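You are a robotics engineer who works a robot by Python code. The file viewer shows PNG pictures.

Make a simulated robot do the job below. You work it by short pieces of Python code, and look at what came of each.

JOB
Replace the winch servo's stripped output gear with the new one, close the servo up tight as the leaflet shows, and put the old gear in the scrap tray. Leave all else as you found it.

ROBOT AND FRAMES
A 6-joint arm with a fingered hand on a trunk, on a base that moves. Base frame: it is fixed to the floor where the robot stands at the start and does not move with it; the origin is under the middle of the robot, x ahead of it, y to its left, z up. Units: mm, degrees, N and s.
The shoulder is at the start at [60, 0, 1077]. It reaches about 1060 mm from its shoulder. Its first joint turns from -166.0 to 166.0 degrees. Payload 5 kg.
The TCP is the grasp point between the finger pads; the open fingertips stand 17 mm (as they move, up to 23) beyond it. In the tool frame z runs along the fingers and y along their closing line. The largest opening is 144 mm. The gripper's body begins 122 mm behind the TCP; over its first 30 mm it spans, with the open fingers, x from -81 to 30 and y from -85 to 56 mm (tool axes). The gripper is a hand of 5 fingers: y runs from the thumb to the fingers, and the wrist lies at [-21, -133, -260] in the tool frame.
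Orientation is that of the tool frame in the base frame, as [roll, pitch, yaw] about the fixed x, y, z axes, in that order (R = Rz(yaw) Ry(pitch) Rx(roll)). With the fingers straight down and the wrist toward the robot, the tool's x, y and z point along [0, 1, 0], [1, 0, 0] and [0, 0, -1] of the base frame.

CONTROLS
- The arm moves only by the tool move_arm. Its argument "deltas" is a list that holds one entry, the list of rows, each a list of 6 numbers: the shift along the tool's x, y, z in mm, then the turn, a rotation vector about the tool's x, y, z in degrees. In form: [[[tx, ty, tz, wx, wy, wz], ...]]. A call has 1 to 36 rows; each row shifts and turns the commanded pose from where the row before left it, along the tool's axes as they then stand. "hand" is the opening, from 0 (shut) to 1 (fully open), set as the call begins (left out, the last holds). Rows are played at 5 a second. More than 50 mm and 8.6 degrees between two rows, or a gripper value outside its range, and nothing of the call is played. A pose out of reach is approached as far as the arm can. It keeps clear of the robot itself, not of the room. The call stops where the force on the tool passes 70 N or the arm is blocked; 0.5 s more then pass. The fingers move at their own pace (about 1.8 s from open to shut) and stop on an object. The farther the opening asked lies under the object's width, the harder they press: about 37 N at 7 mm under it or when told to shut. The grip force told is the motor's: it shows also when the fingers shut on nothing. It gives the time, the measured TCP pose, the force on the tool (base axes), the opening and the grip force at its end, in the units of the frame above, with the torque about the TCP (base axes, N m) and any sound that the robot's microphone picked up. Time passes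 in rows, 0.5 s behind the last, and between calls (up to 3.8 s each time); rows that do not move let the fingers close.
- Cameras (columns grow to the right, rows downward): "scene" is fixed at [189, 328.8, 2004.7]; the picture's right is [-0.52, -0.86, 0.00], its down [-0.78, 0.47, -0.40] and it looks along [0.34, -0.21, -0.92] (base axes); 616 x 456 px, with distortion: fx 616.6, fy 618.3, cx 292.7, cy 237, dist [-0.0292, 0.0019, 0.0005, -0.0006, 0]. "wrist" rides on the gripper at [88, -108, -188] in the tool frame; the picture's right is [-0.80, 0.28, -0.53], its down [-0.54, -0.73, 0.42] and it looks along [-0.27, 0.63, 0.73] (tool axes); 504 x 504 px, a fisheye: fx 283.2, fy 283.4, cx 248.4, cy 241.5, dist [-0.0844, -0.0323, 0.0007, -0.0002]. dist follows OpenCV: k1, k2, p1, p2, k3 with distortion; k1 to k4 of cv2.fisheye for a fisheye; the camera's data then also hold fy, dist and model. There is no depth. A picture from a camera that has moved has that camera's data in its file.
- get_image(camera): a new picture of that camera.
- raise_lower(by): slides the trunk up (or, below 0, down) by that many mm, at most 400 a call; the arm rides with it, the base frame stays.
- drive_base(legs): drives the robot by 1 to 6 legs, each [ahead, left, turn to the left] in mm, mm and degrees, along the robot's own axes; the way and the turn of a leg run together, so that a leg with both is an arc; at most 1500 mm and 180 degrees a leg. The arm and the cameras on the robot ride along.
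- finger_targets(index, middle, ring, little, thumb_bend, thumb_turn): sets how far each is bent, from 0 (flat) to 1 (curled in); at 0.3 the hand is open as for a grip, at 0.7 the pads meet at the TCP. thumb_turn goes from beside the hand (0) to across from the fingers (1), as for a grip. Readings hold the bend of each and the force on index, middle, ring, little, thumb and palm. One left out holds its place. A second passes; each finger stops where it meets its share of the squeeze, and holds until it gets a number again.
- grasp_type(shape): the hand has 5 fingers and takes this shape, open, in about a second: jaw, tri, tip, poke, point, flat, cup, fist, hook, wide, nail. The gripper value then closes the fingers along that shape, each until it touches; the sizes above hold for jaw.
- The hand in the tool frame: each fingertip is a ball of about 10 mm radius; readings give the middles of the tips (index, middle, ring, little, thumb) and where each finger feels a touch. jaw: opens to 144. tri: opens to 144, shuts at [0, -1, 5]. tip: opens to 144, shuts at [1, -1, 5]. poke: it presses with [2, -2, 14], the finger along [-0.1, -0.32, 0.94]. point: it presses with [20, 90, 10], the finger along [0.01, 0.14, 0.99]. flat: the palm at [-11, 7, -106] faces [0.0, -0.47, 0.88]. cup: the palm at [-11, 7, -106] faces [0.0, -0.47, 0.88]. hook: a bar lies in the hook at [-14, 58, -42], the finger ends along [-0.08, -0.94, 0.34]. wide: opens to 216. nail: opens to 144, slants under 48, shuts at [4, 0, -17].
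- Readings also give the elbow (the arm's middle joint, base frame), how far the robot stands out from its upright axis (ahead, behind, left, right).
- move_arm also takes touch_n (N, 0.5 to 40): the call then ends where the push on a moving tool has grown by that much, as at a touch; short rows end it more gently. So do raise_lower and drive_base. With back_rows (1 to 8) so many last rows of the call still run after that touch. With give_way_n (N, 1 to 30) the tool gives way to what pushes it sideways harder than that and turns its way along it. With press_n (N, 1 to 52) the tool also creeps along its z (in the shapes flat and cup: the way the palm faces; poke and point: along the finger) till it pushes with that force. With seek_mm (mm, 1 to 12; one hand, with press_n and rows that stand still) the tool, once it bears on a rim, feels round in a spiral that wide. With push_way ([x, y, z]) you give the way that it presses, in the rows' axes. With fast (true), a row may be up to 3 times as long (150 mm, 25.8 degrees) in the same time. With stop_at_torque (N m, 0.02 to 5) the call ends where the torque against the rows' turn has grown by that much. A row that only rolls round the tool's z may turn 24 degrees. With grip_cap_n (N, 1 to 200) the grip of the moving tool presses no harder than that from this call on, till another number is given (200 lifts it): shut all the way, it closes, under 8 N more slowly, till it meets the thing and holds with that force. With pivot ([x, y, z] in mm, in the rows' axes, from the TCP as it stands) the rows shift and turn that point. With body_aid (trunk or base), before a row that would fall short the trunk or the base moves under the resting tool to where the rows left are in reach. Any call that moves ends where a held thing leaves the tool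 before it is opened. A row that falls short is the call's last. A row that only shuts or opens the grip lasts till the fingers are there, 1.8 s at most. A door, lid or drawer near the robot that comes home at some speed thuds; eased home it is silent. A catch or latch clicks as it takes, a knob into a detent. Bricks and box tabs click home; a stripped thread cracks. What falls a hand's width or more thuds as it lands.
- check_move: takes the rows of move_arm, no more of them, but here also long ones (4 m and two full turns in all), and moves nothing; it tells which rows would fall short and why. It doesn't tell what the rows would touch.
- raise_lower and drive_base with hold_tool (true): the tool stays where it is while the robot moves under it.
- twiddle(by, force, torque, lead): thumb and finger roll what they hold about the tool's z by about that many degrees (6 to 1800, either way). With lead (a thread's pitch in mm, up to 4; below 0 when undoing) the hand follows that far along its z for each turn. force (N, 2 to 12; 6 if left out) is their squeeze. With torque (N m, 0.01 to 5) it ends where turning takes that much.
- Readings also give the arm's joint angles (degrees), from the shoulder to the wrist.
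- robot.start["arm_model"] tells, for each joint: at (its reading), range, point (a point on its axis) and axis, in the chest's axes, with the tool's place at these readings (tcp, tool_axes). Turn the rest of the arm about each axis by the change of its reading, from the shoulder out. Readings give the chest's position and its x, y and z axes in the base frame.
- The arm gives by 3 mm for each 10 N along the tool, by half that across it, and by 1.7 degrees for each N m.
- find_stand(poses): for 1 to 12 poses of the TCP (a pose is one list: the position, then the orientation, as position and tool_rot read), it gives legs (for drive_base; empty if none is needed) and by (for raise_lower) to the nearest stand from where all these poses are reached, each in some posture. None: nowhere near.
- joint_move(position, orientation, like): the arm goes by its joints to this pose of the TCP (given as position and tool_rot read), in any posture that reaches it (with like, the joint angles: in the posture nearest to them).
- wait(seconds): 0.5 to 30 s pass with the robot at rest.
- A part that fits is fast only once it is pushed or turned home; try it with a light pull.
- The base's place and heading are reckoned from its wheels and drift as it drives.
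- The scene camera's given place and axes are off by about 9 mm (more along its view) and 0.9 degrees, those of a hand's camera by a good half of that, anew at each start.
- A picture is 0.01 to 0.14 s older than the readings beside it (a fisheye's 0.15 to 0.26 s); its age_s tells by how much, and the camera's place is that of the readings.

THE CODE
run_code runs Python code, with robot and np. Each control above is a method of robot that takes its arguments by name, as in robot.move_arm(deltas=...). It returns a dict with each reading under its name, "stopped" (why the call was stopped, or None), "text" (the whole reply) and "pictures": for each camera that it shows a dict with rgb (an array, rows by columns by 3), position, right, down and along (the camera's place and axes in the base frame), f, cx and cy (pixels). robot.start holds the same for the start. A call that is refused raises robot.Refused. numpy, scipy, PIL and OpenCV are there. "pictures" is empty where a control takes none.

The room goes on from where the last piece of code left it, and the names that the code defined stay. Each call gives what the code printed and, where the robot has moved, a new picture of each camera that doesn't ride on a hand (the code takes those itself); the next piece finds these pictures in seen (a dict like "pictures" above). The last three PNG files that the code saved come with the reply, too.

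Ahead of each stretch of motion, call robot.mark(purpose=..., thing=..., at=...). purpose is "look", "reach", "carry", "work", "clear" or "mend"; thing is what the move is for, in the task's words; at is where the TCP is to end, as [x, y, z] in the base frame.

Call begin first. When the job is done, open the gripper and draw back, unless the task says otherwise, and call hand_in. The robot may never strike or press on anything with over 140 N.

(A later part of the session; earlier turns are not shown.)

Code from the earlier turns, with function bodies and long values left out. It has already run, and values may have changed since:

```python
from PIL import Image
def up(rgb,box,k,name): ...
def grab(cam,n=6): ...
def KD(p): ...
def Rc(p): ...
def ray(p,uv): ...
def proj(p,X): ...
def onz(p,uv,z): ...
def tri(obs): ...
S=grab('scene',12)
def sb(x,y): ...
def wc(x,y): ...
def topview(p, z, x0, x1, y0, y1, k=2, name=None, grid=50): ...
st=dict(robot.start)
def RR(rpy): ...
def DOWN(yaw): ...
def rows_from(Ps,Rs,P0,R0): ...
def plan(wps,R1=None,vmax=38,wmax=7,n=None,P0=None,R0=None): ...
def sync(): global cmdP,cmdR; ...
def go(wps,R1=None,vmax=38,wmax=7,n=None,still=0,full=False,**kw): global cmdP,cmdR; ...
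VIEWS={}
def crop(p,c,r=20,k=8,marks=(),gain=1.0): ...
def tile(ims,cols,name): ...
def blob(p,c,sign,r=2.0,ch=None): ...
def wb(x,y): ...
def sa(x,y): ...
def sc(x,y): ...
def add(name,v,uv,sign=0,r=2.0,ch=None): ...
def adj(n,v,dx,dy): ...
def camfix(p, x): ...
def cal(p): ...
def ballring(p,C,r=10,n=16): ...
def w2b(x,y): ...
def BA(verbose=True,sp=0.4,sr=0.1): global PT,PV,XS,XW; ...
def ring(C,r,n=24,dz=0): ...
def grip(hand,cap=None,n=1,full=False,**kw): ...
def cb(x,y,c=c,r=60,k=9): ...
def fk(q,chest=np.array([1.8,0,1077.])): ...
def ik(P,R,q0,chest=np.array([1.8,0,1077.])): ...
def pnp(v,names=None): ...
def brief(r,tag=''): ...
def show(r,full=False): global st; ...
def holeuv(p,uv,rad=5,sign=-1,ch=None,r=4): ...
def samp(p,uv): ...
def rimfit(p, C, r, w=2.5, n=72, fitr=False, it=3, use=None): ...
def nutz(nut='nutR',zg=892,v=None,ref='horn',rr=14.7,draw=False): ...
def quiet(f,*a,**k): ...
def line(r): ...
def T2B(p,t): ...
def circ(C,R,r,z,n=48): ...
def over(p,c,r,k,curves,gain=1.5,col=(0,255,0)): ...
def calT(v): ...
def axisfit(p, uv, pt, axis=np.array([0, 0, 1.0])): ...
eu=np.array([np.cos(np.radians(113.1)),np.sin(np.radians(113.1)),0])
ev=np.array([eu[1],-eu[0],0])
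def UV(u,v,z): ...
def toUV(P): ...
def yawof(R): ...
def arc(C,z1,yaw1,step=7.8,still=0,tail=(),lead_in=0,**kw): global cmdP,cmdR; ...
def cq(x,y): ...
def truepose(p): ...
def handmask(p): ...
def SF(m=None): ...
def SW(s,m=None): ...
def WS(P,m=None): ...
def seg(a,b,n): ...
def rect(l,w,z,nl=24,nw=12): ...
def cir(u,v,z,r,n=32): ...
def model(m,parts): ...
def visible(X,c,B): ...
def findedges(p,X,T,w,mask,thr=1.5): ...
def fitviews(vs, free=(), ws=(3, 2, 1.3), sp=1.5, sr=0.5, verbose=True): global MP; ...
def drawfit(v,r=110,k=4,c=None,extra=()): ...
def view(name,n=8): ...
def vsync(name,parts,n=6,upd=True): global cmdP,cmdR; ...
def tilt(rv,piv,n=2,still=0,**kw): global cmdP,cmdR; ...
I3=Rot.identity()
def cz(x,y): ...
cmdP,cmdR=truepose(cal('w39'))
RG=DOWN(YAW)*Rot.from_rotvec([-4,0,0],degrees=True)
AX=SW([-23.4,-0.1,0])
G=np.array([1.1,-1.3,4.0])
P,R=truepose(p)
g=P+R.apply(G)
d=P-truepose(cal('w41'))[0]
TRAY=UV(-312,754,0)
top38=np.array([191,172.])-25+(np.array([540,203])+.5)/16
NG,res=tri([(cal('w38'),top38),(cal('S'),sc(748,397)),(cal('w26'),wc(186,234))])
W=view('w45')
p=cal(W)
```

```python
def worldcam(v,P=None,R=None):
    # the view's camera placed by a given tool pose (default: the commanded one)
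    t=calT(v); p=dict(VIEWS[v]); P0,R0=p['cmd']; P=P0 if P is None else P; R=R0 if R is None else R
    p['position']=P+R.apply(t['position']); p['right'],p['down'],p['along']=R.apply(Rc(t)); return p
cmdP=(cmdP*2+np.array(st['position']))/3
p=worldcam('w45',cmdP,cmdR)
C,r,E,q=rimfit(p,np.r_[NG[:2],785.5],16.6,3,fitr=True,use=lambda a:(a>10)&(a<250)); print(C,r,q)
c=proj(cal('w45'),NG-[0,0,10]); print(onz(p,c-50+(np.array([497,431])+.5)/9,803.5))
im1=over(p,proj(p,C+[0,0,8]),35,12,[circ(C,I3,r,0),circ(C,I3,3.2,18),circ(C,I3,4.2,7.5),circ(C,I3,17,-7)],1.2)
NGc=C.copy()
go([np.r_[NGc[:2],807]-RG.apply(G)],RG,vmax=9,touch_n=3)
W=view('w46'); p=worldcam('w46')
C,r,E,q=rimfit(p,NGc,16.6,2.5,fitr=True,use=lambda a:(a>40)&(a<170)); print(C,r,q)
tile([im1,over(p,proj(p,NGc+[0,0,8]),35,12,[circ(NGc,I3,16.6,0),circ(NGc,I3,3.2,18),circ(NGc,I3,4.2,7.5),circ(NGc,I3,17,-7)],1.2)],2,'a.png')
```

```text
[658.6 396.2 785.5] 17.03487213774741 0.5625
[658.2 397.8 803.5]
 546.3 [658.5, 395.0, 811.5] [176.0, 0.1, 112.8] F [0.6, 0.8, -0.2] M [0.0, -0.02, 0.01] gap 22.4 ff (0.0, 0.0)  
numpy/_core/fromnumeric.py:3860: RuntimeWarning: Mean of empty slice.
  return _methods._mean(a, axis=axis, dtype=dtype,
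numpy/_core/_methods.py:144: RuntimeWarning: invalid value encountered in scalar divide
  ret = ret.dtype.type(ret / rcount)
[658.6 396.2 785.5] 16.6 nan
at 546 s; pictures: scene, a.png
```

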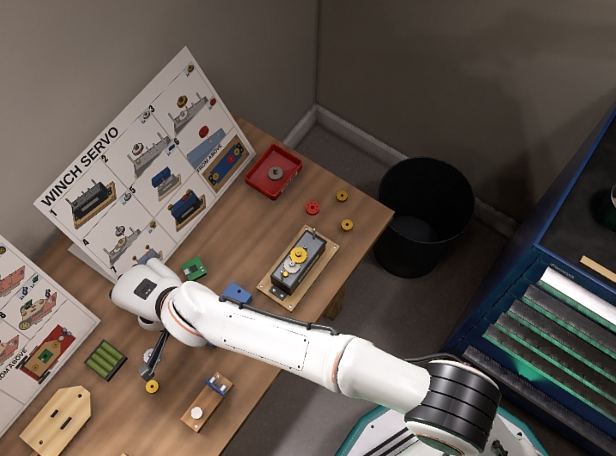

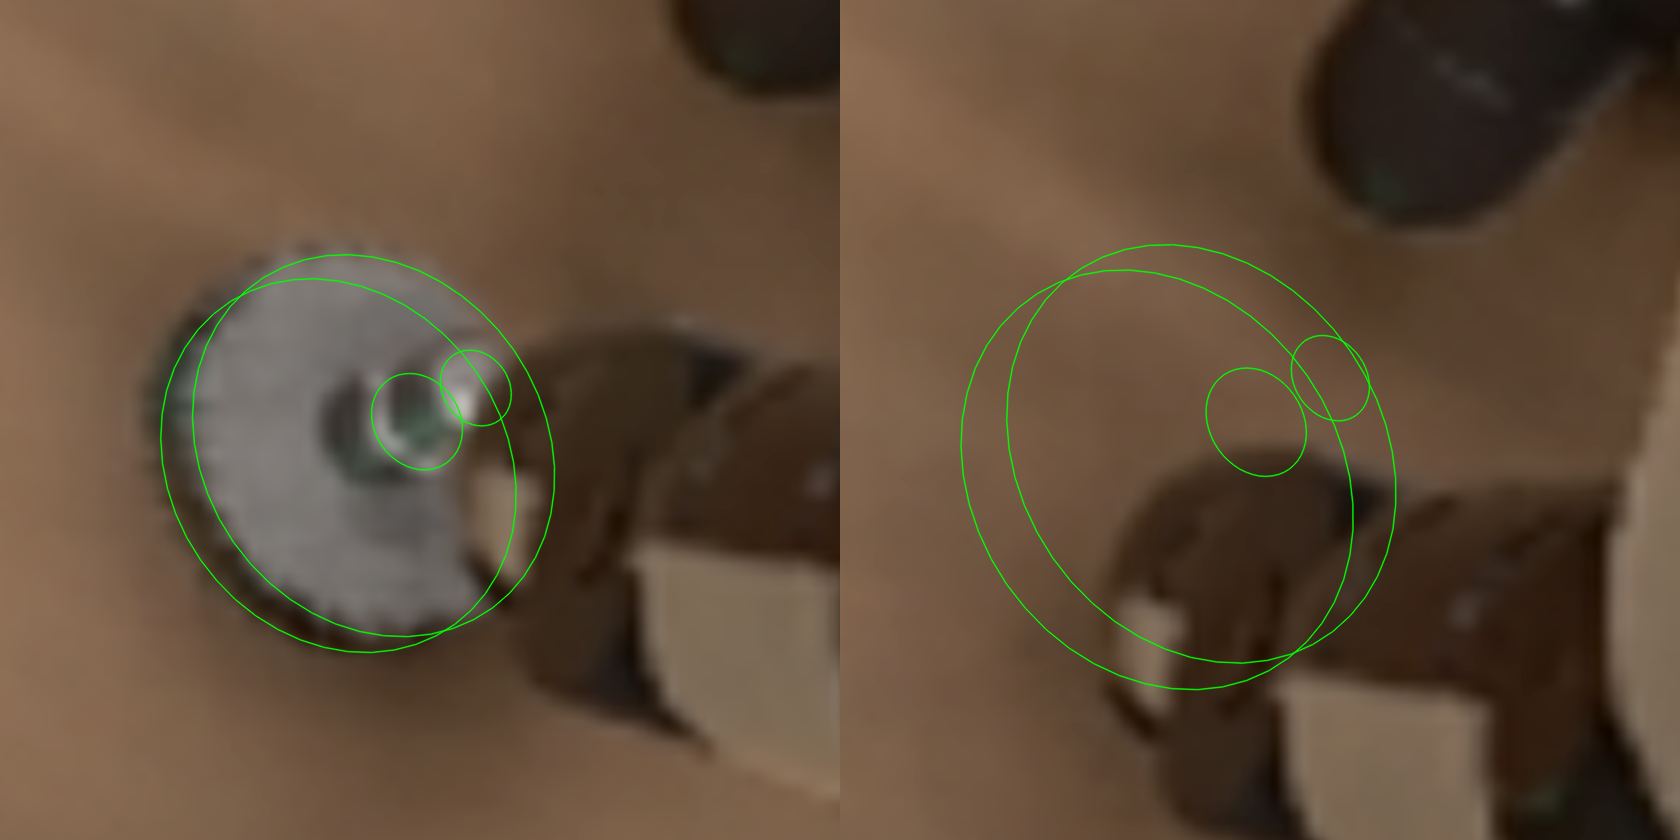

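```python
print(st['text'])
S4=grab('scene',8); up(S4['rgb'],(60,260,260,440),6,'a.png')
W=view('w47'); up(W['rgb'],(0,0,504,504),2,'b.png')
up(VIEWS['w45']['rgb'],(0,0,504,504),2,'c.png')
```

```text
time_s: 546.3
position: [658.5, 395.0, 811.5]
tool_rot: [176.0, 0.1, 112.8]
wrist_force: [0.6, 0.8, -0.2]
moment: [0.0, -0.02, 0.01]
finger_gap: 22.4
grip_force: 0.1
shape: tip
bend: [0.63, 0.93, 0.95, 0.96, 0.64, 1.0]
finger forces: [0.0, 0.0, 0.1, 0.1, 0.0, 0.0]
fingertips: [[1.2, 20.6, 6.1], [-12.8, -4.9, -66.9], [-35.4, -9.8, -79.1], [-52.2, -11.1, -88.3], [0.0, -21.7, 4.1]]
joint angles: [-34.1, 22.4, 0.0, 91.0, -24.2, 31.3, 15.0]
elbow: [202.2, 94.1, 1190.5]
joints allow a turn about the tool's z of: [100.0, 0.0]
trunk travel left (down, up): [-287.0, 303.0]
robot x, y, heading: [1.9, -3.1, -0.1]
stands out: [721.0, 319.0, 444.0, 319.0]
chest position: [0.5, 1.3, 877.0]
chest axes: [[1.0, 0.0, -0.0011], [0.0, 1.0, -0.0014], [0.0011, 0.0014, 1.0]]
at 546 s; pictures: a.png, b.png, c.png
```

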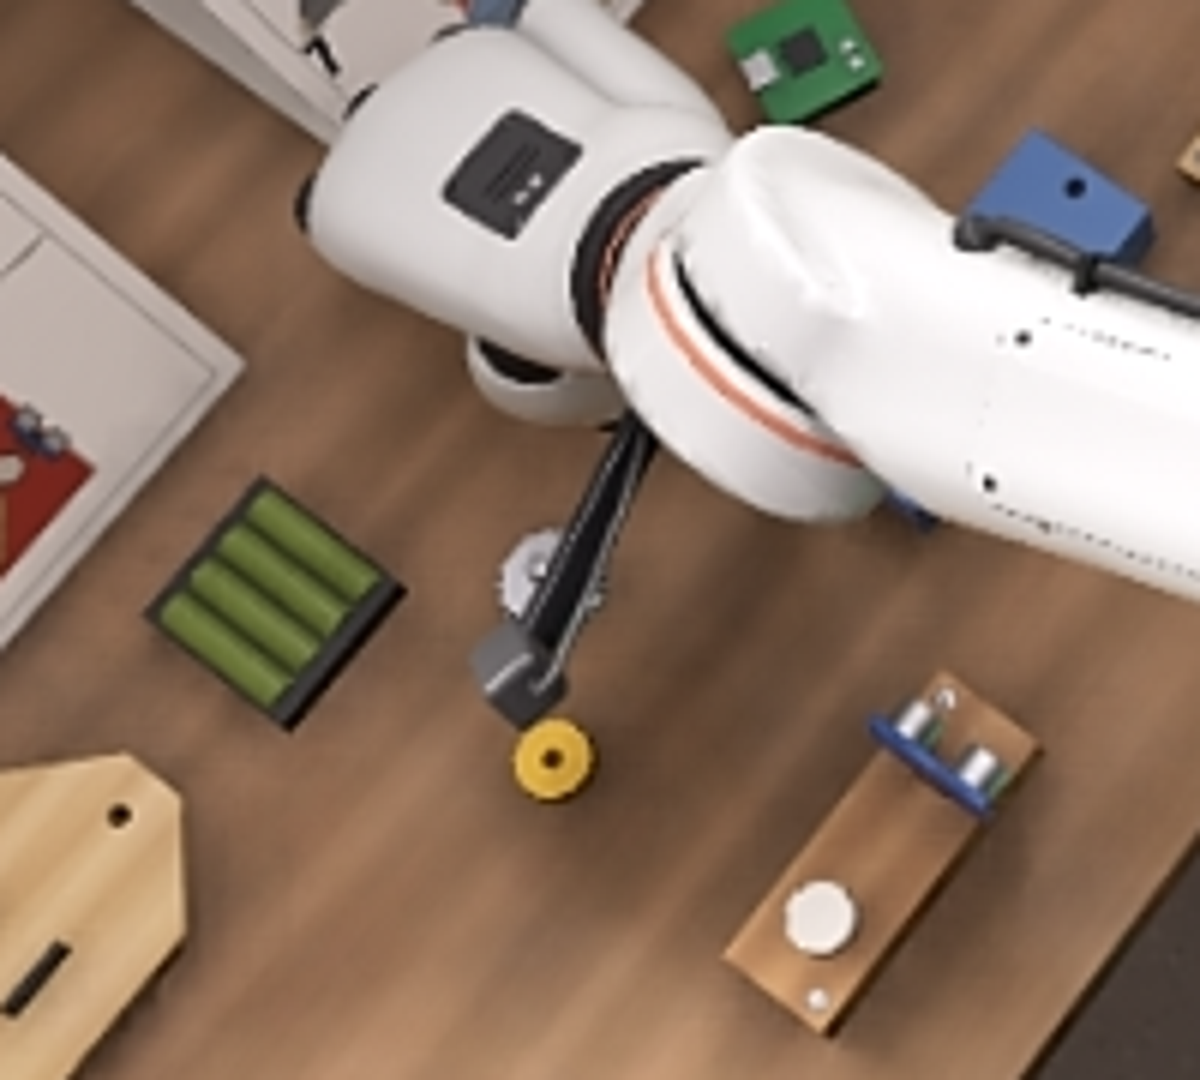

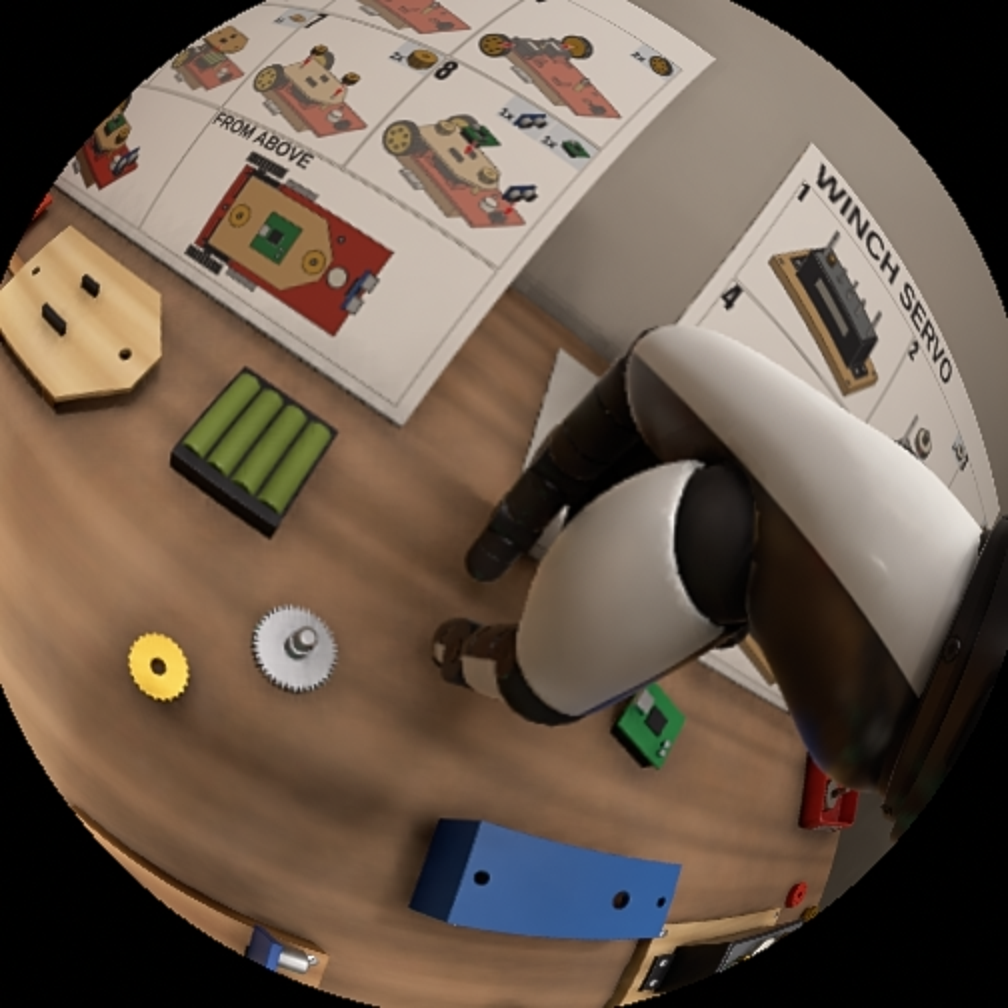

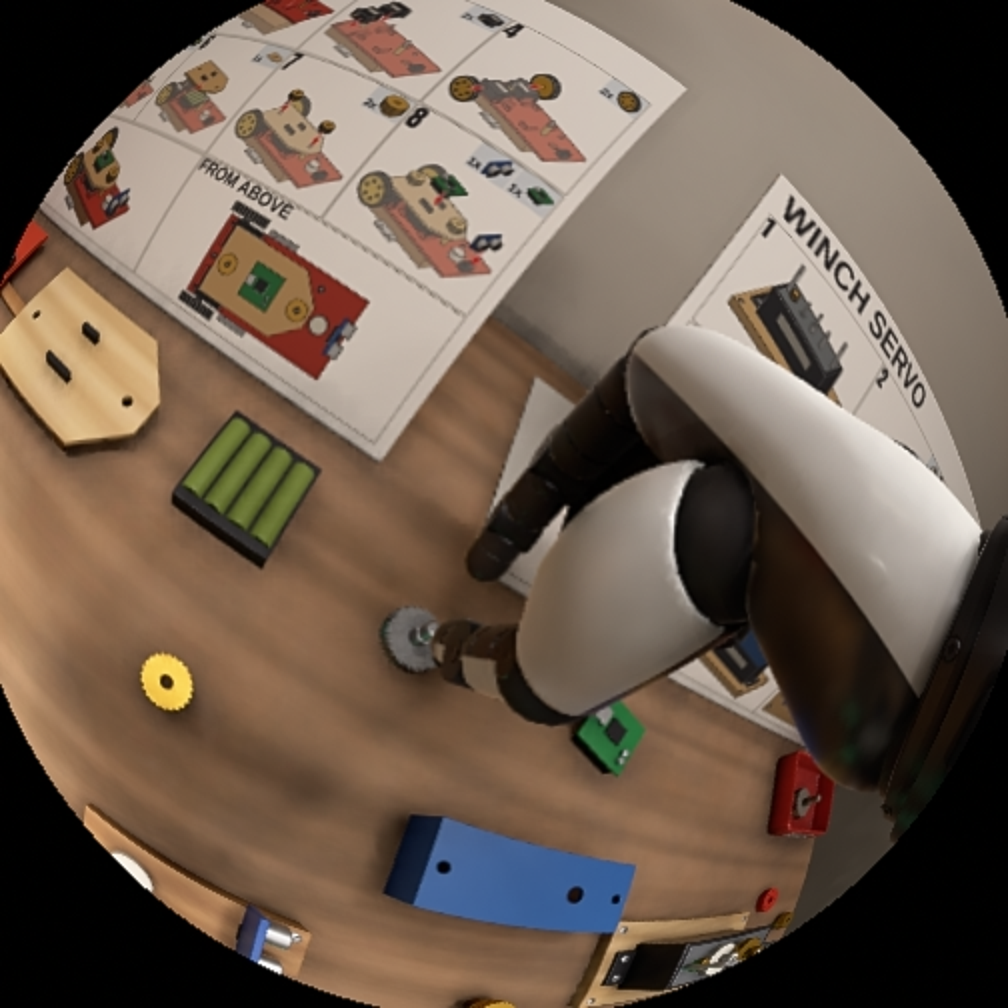

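```python
d=np.abs(S4['rgb'].astype(int)-S['rgb'].astype(int)).max(2); Image.fromarray(np.clip(d*3,0,255).astype(np.uint8)).resize((1232,912)).save('a.png')
print(st['position'],cmdP)
p=worldcam('w47',(cmdP+np.array(st['position']))/2,cmdR)
C,r,E,q=rimfit(p,onz(p,wc(295,648),785.5),16.8,2.5,fitr=True); print(C,r,q,toUV(C),'top',onz(p,wc(305,636),803.5))
tile([over(p,proj(p,C+[0,0,4]),30,16,[circ(C,I3,r,0),circ(C,I3,3.2,18),circ(C,I3,4.2,7.5)],1.0)],1,'b.png')
q0=np.array(st['joint angles']); CH=np.array(st['chest position'])
for z in(850,830,812,803): print(ik(np.r_[C[:2],z],RG,q0,CH),ik(np.r_[658,396,z],RG,q0,CH)[0])
```

```text
[658.5, 395.0, 811.5] [659.9 395.6 811.1]
[591.8 428.6 785.5] 16.154759814585592 0.6666666666666666 [162.1 712.5 785.5] top [591.4 429.2 803.5]
(array([-41.1,  15.7,   0. ,  94.8, -32.3,  37.2,  24. ]), np.float64(5.705729013767288e-12)) [-34.1  20.9   0.   87.7 -23.6  36.9  11.2]
(array([-41.1,  16.6,   0. ,  96.5, -33.3,  34.4,  26.8]), np.float64(6.821210263296962e-13)) [-34.1  21.7   0.   89.4 -23.9  34.   13.3]
(array([-41.1,  17.6,   0. ,  97.8, -34.5,  32. ,  29.5]), np.float64(1.50154879658695e-12)) [-34.1  22.6   0.   90.8 -24.4  31.5  15.2]
(array([-41.1,  18.1,   0. ,  98.5, -35.2,  30.8,  31. ]), np.float64(9.8145463997282e-12)) [-34.1  23.    0.   91.4 -24.7  30.2  16.3]
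at 546 s; pictures: a.png, b.png
```

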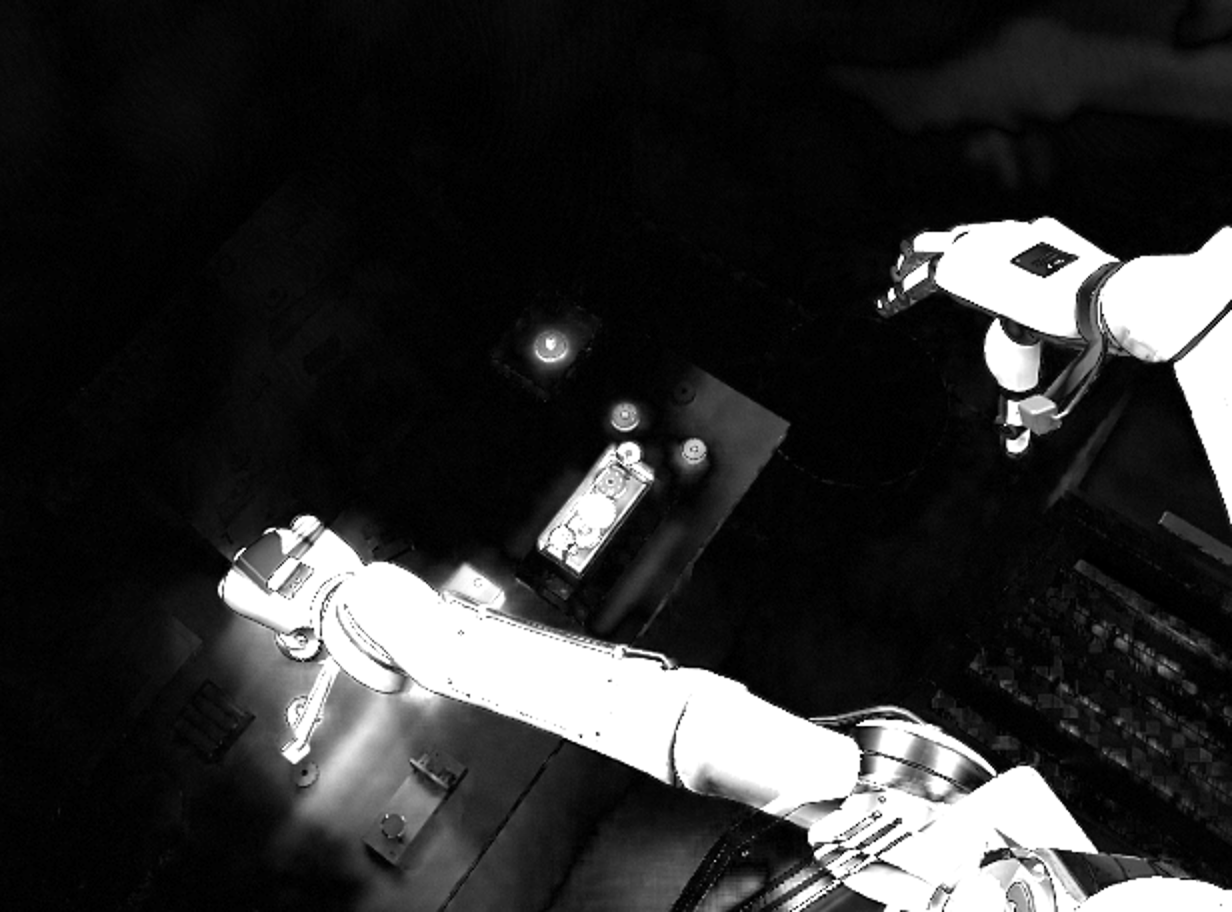

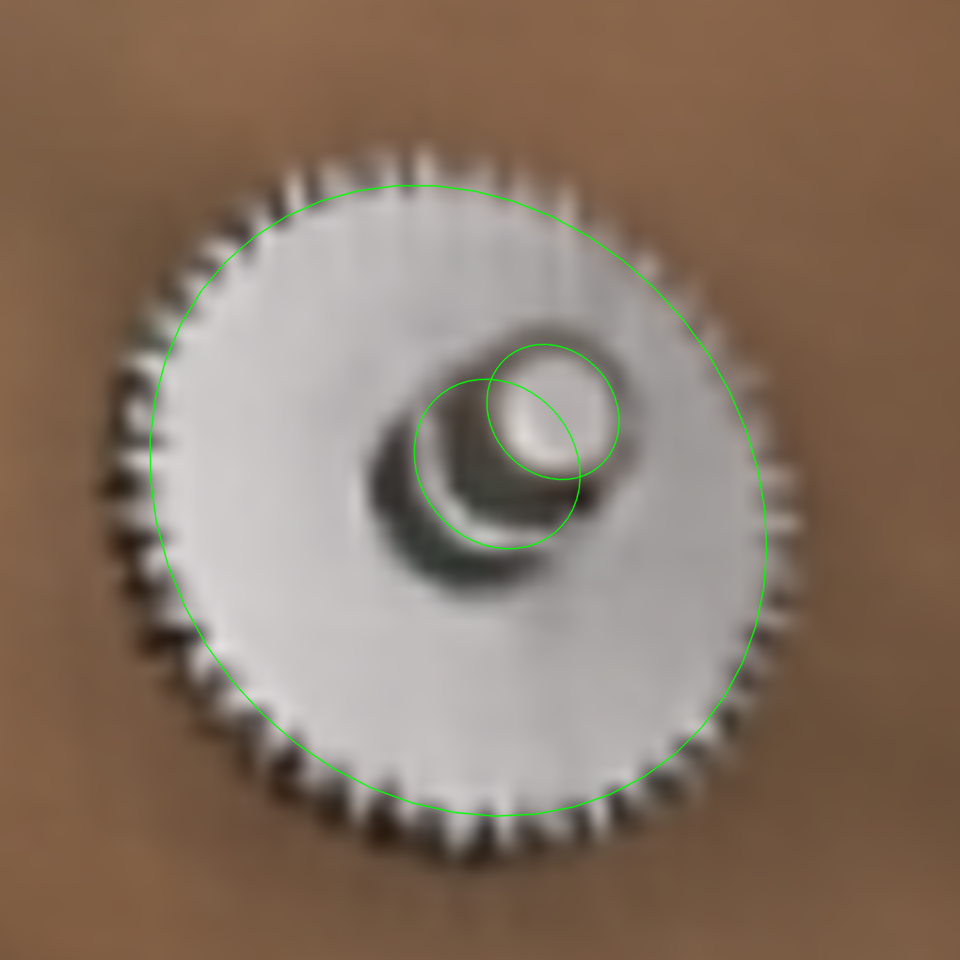

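```python
cmdP=(cmdP+np.array(st['position']))/2
NGc=np.array([591.6,428.9,785.5])
robot.mark(purpose='mend',thing='new output gear',at=[593,428,804])
go([cmdP+[-14,7,18],np.r_[NGc[:2]+[16,-8],827]-RG.apply(G),np.r_[NGc[:2],820]-RG.apply(G)],RG,vmax=16)
W=view('w48'); p=worldcam('w48')
tile([over(p,proj(p,NGc+[0,0,8]),35,14,[circ(NGc,I3,16.4,0),circ(NGc,I3,3.5,18),circ(NGc,I3,4.6,7.5),circ(NGc,I3,17.5,-7)],1.2)],1,'a.png'); print(cmdP)
```

```text
548.1 [592.2, 427.4, 823.8] [176.0, 0.1, 112.9] F [0.0, 0.4, 0.1] M [0.0, 0.01, 0.04] gap 22.4 ff (0.0, 0.0)  
[593.  428.3 824.1]
at 548 s; pictures: scene, a.png
```

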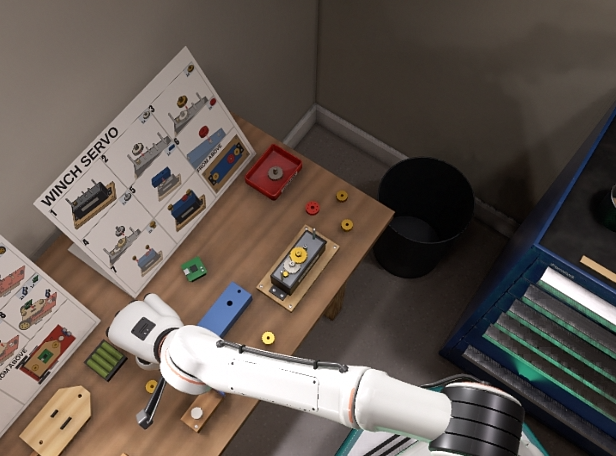

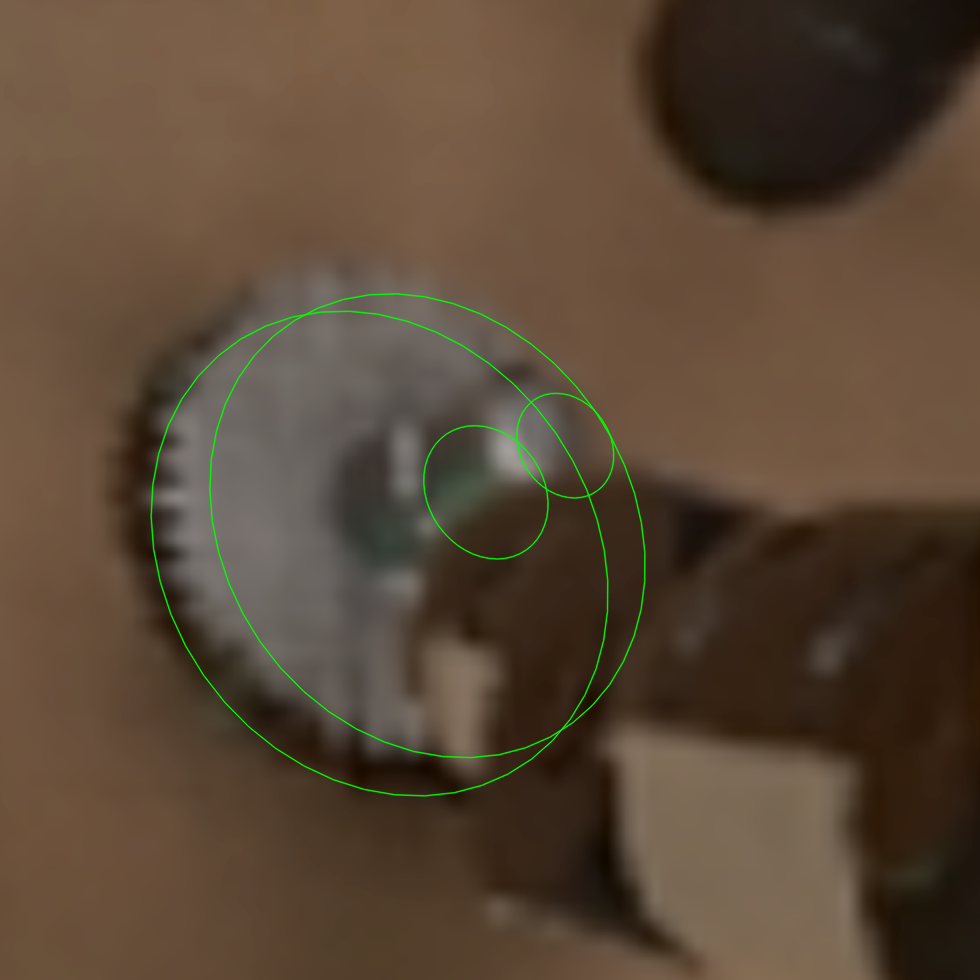

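```python
NGc=NGc+2.3*eu-0.2*ev
robot.mark(purpose='reach',thing='new output gear',at=[592,430,804])
go([np.r_[NGc[:2],812]-RG.apply(G),np.r_[NGc[:2],800.3]-RG.apply(G)],RG,vmax=5,touch_n=2)
W=view('w49'); p=worldcam('w49'); t=calT('w49'); c=proj(t,np.array([0,0,10.]))
def gearT(v,Cw,pp):
    P,R=truepose(pp); return R.inv().apply(Cw-P),R.inv()
Ct,Rt=gearT('w41',AX+[0,0,862.5],cal('w41')); print(Ct)
cur=[circ(Ct,Rt,16.4,0),circ(Ct,Rt,3.5,18),circ(Ct,Rt,17.5,-7)]
tile([over(calT(v),c,32,12,cur,1.3) for v in('w42','w49')],2,'a.png'); print(cmdP)
```

```text
550.0 [590.9, 429.4, 805.0] [176.0, 0.0, 112.9] F [0.4, -0.8, -0.2] M [0.0, -0.02, 0.02] gap 22.4 ff (0.1, 0.0)  
[ 1.  -1.  18.1]
[591.9 430.3 804.4]
at 550 s; pictures: scene, a.png
```

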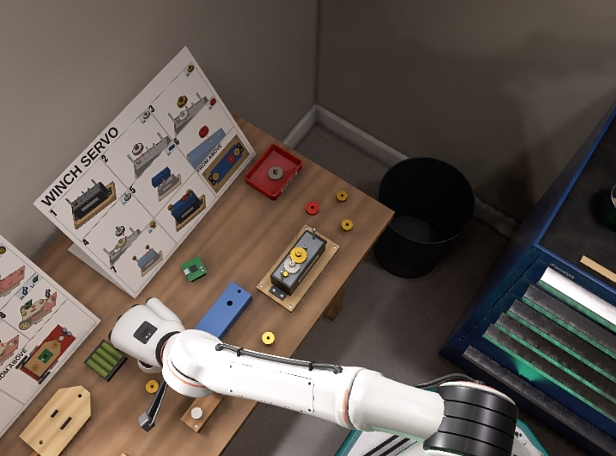

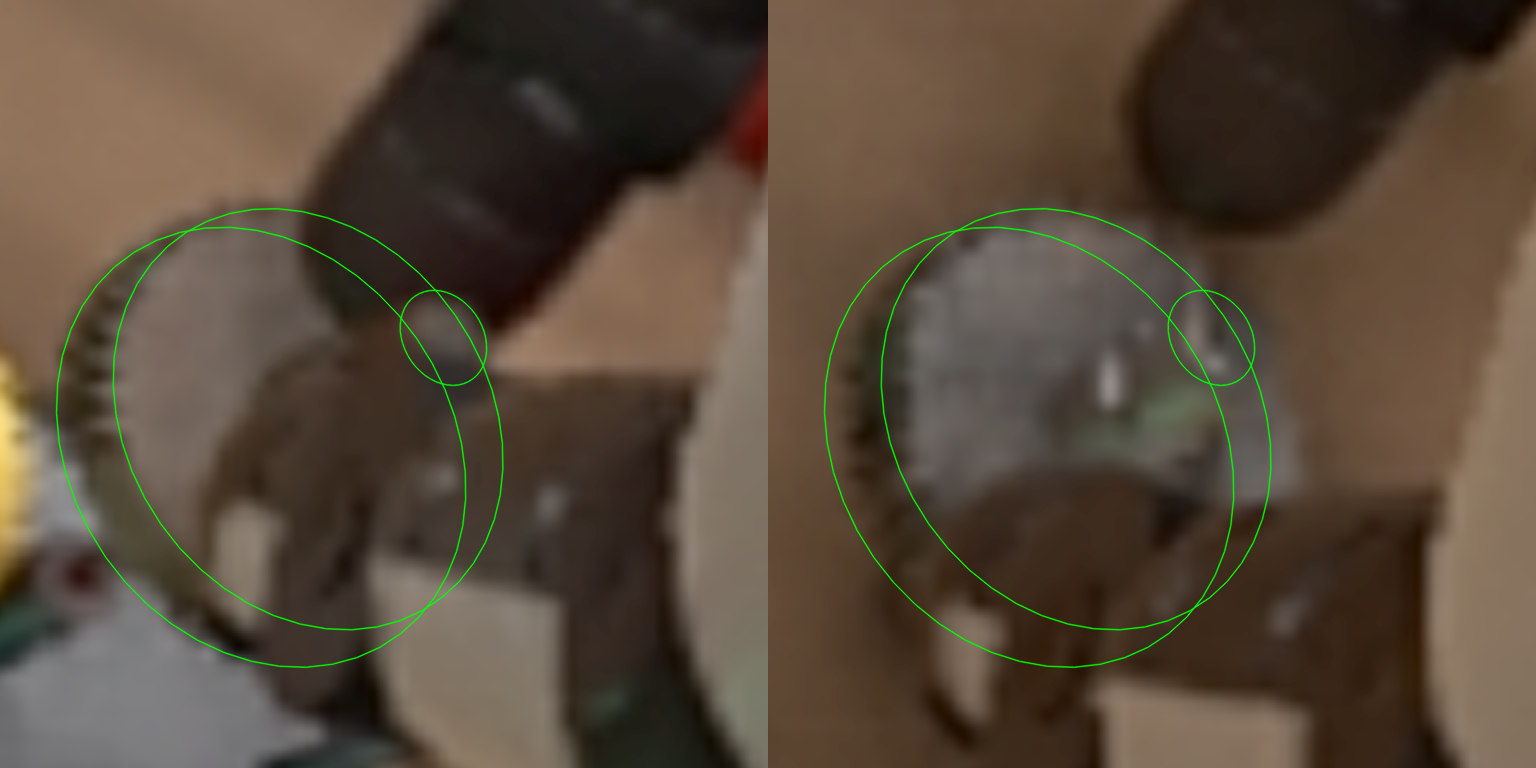

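```python
go([cmdP-1.8*eu+[0,0,-.8]],n=2,still=1)
grip(0,12,5)
W=view('w50')
tile([over(calT(v),c,32,12,cur,1.3) for v in('w42','w50')],2,'a.png')
```

```text
550.8 [591.5, 428.0, 804.4] [176.0, 0.0, 112.9] F [-0.3, -0.6, 0.6] M [0.02, 0.0, 0.01] gap 22.4 ff (0.1, 0.0)  
 553.0 [591.4, 428.0, 804.6] [176.0, 0.0, 112.9] F [0.13, 0.21, 1.43] M [0.01, 0.03, -0.01] gap 4.4 ff (13.4, 10.1) tips [1.7, 9.2, 5.5] [0.3, -16.6, 4.4] touch [[1.8, 4.2, 9.4], None, None, None, [-1.2, -14.0, 13.1]]
at 553 s; pictures: scene, a.png
```

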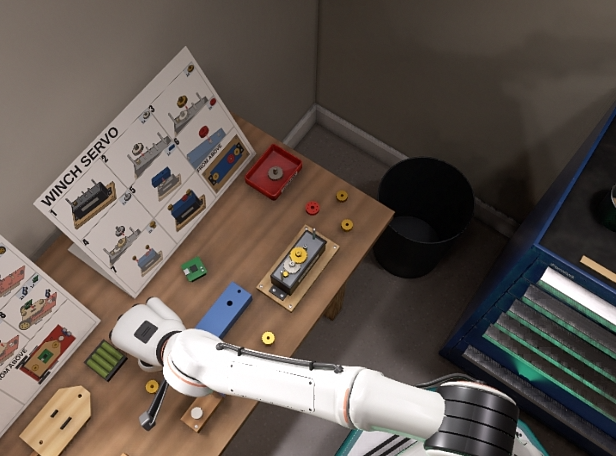

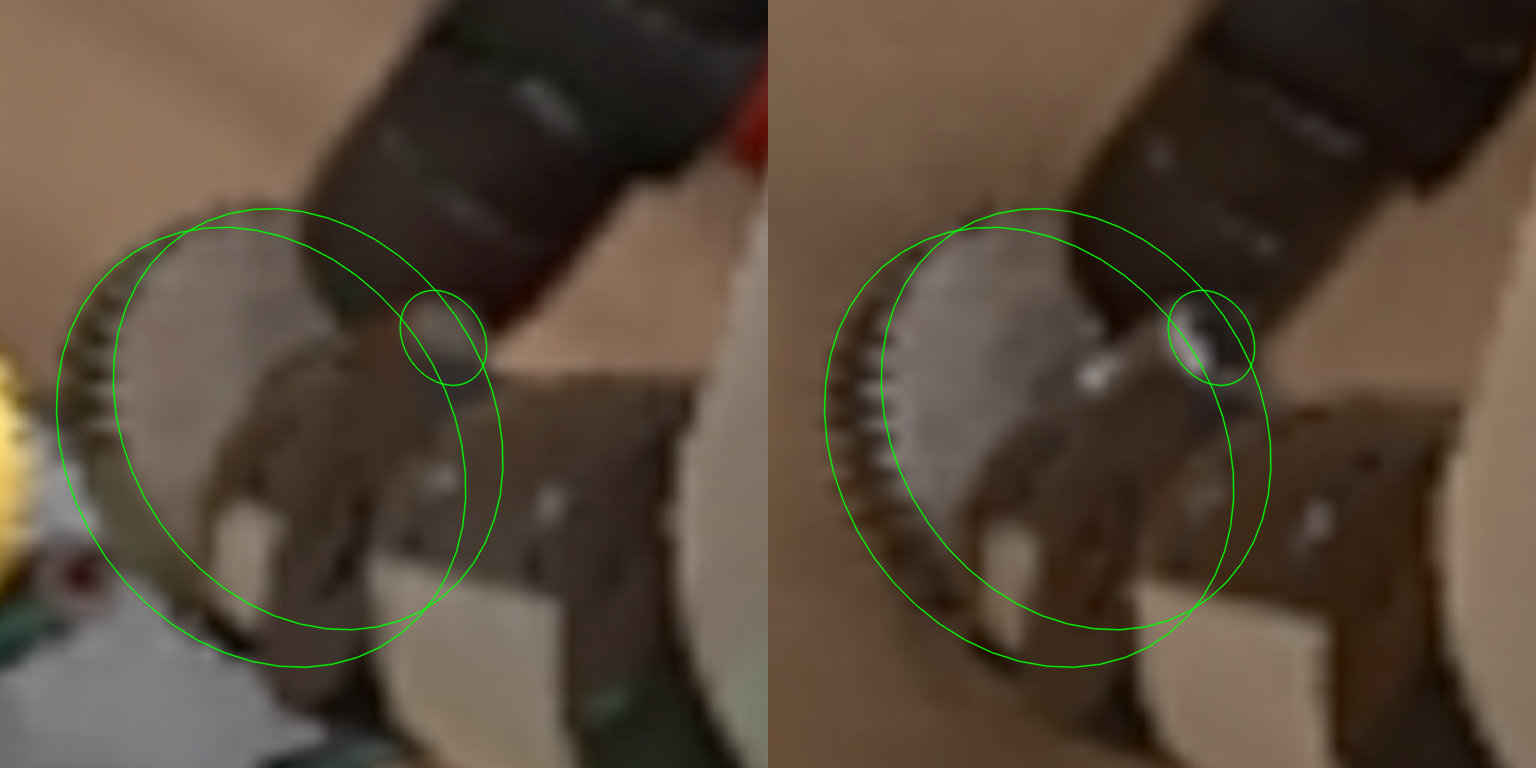

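```python
robot.mark(purpose='carry',thing='new output gear',at=list(AX+[0,0,881]))
go([cmdP+[0,0,1.3]],n=2,still=4,hand=0,grip_cap_n=12)
W=view('w51')
tile([over(calT(v),c,32,12,cur,1.3) for v in('w50','w51')],2,'a.png')
```

```text
554.3 [591.5, 428.0, 804.7] [176.1, 0.1, 112.9] F [-0.33, 0.06, 1.31] M [0.03, 0.03, -0.02] gap 4.3 ff (11.8, 10.3) tips [1.7, 9.2, 5.5] [0.3, -16.6, 4.4] touch [[2.1, 2.6, 8.1], None, None, None, [-1.8, -13.8, 13.1]]
at 554 s; pictures: scene, a.png
```

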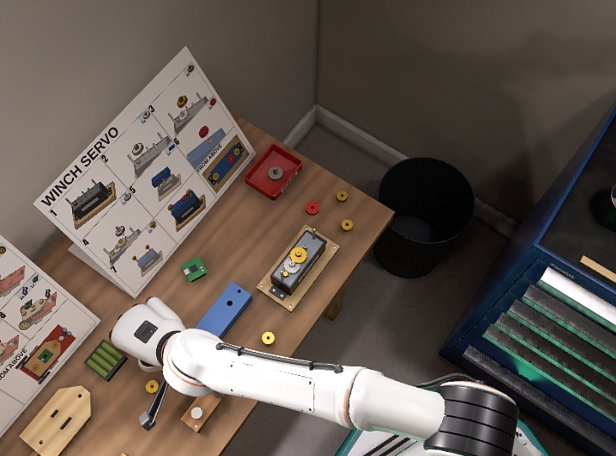

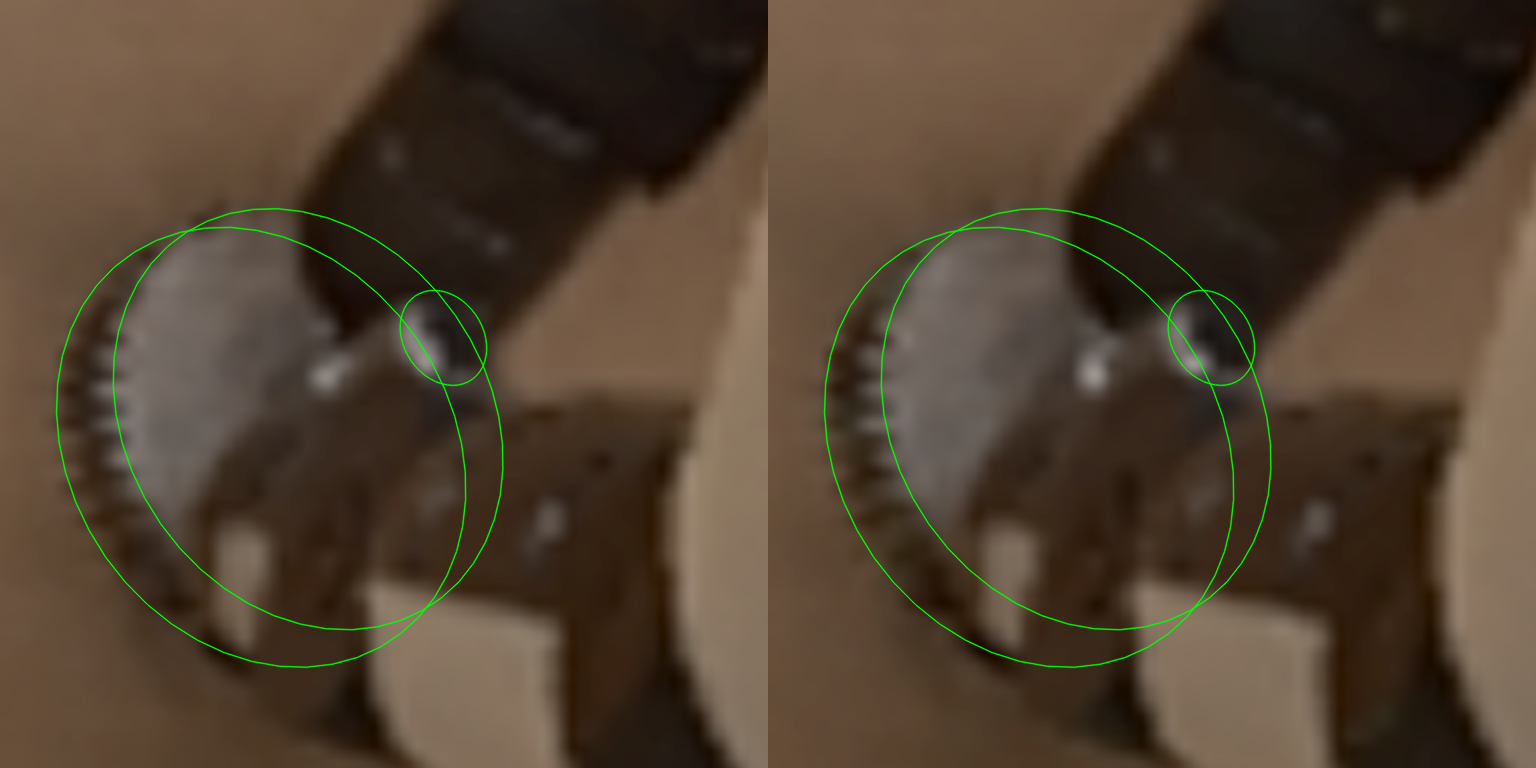

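```python
robot.mark(purpose='mend',thing='new output gear',at=list(cmdP+[0,0,1]))
grip(0.13,None,2)
go([cmdP+[0,0,1.0]],n=1,still=1)
grip(0,12,5)
W=view('w52')
tile([over(calT(v),c,32,12,cur,1.3) for v in('w42','w52')],2,'a.png')
```

```text
556.0 [591.6, 428.0, 804.4] [176.0, 0.1, 112.9] F [0.16, 0.32, 0.43] M [-0.02, 0.0, 0.02] gap 18.4 ff (0.0, 0.0)  
 556.6 [592.3, 427.9, 805.8] [176.0, 0.1, 112.9] F [-0.1, 0.0, 0.4] M [-0.01, 0.01, 0.02] gap 17.9 ff (0.1, 0.0)  
 558.6 [592.1, 428.0, 806.3] [176.1, 0.1, 112.8] F [-0.33, 0.16, 0.84] M [-0.02, 0.06, 0.04] gap 3.7 ff (10.2, 11.5) tips [2.4, 10.0, 5.9] [0.0, -14.1, 3.9] touch [[0.7, 2.8, 6.6], None, None, None, [1.4, -8.2, 9.3]]
at 559 s; pictures: scene, a.png
```

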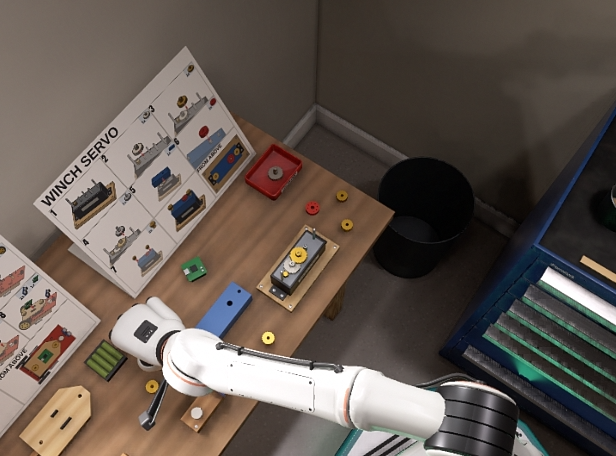

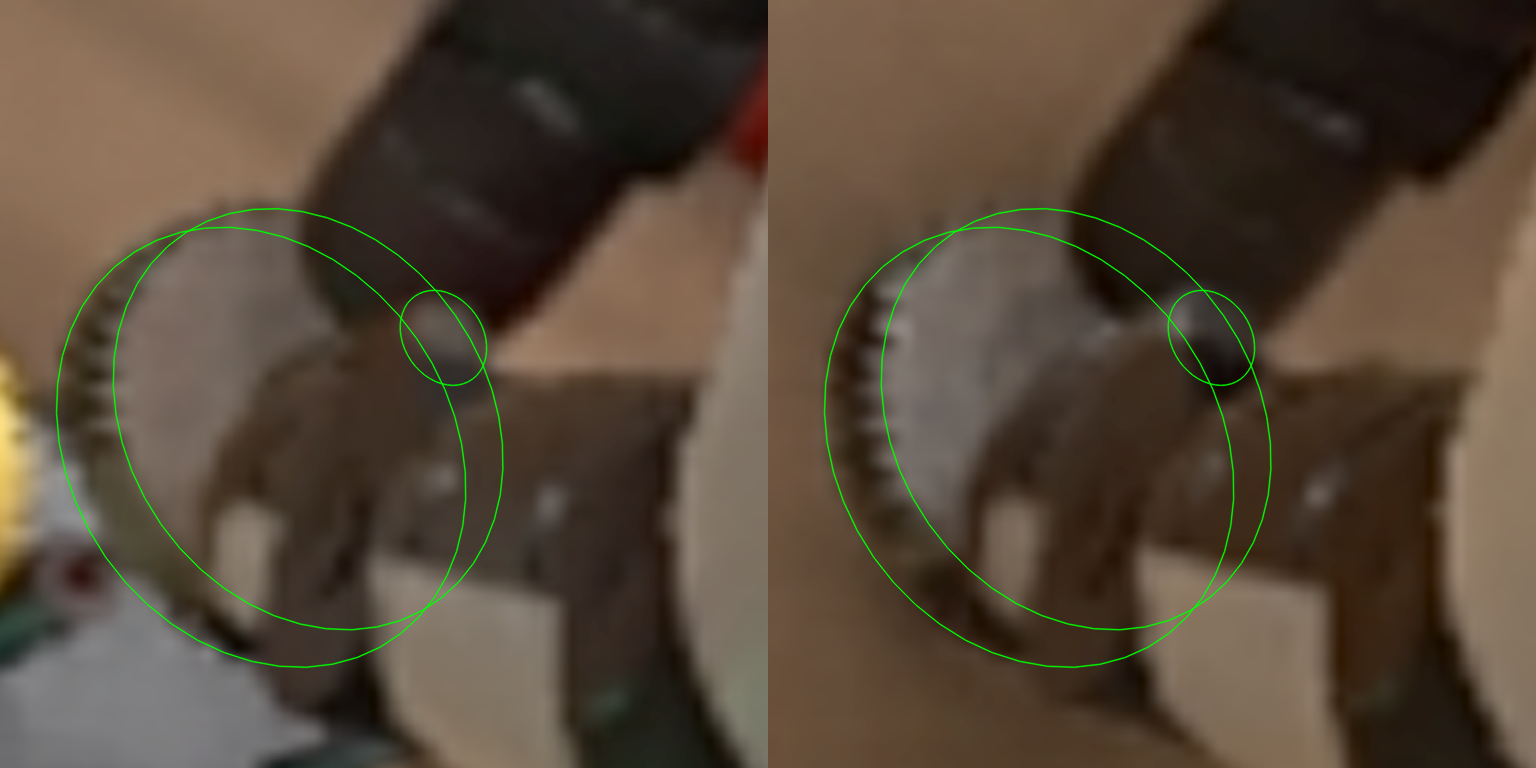

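```python
robot.mark(purpose='carry',thing='new output gear',at=list(AX+[0,0,881]))
T=AX-RG.apply(Ct); T[2]=0
go([cmdP+[0,0,35],UV(110,690,885),UV(-90,625,925),T+[0,0,918]+12*eu+5*ev,T+[0,0,903]],RG,vmax=28)
p=vsync('w53',('body',)); P,R=truepose(p)
curW=[circ(P+R.apply(Ct),R*Rt,16.4,0),circ(P+R.apply(Ct),R*Rt,3.5,18),circ(P+R.apply(Ct),R*Rt,17.5,-7)]
print('gear',WS(P+R.apply(Ct)),(R*Rt).apply([0,0,1]).round(3).tolist())
tile([drawfit('w53',45,12,proj(p,AX+[0,0,868]),curW+[circ(AX,I3,3.5,855.5),circ(AX,I3,2,862)])],1,'a.png')
```

```text
564.4 [609.7, 59.5, 902.2] [176.0, 0.1, 113.0] F [0.6, 0.4, -0.7] M [0.0, 0.02, 0.01] gap 4.1 ff (10.5, 10.5) tips [2.4, 10.0, 5.9] [0.0, -13.6, 4.2] touch [[1.7, 2.7, 7.3], None, None, None, [1.3, -5.1, 5.7]] 
w53 true [608.7  58.8 902.7] [175.7   0.1 112.9] true-read [-1.  -0.7  0.5] [ 0.1 -0.3 -0.1] n 125 inl 0.86
gear [-25.7  -1.3 884.5] [-0.004, 0.001, 1.0]
at 564 s; pictures: scene, a.png
```

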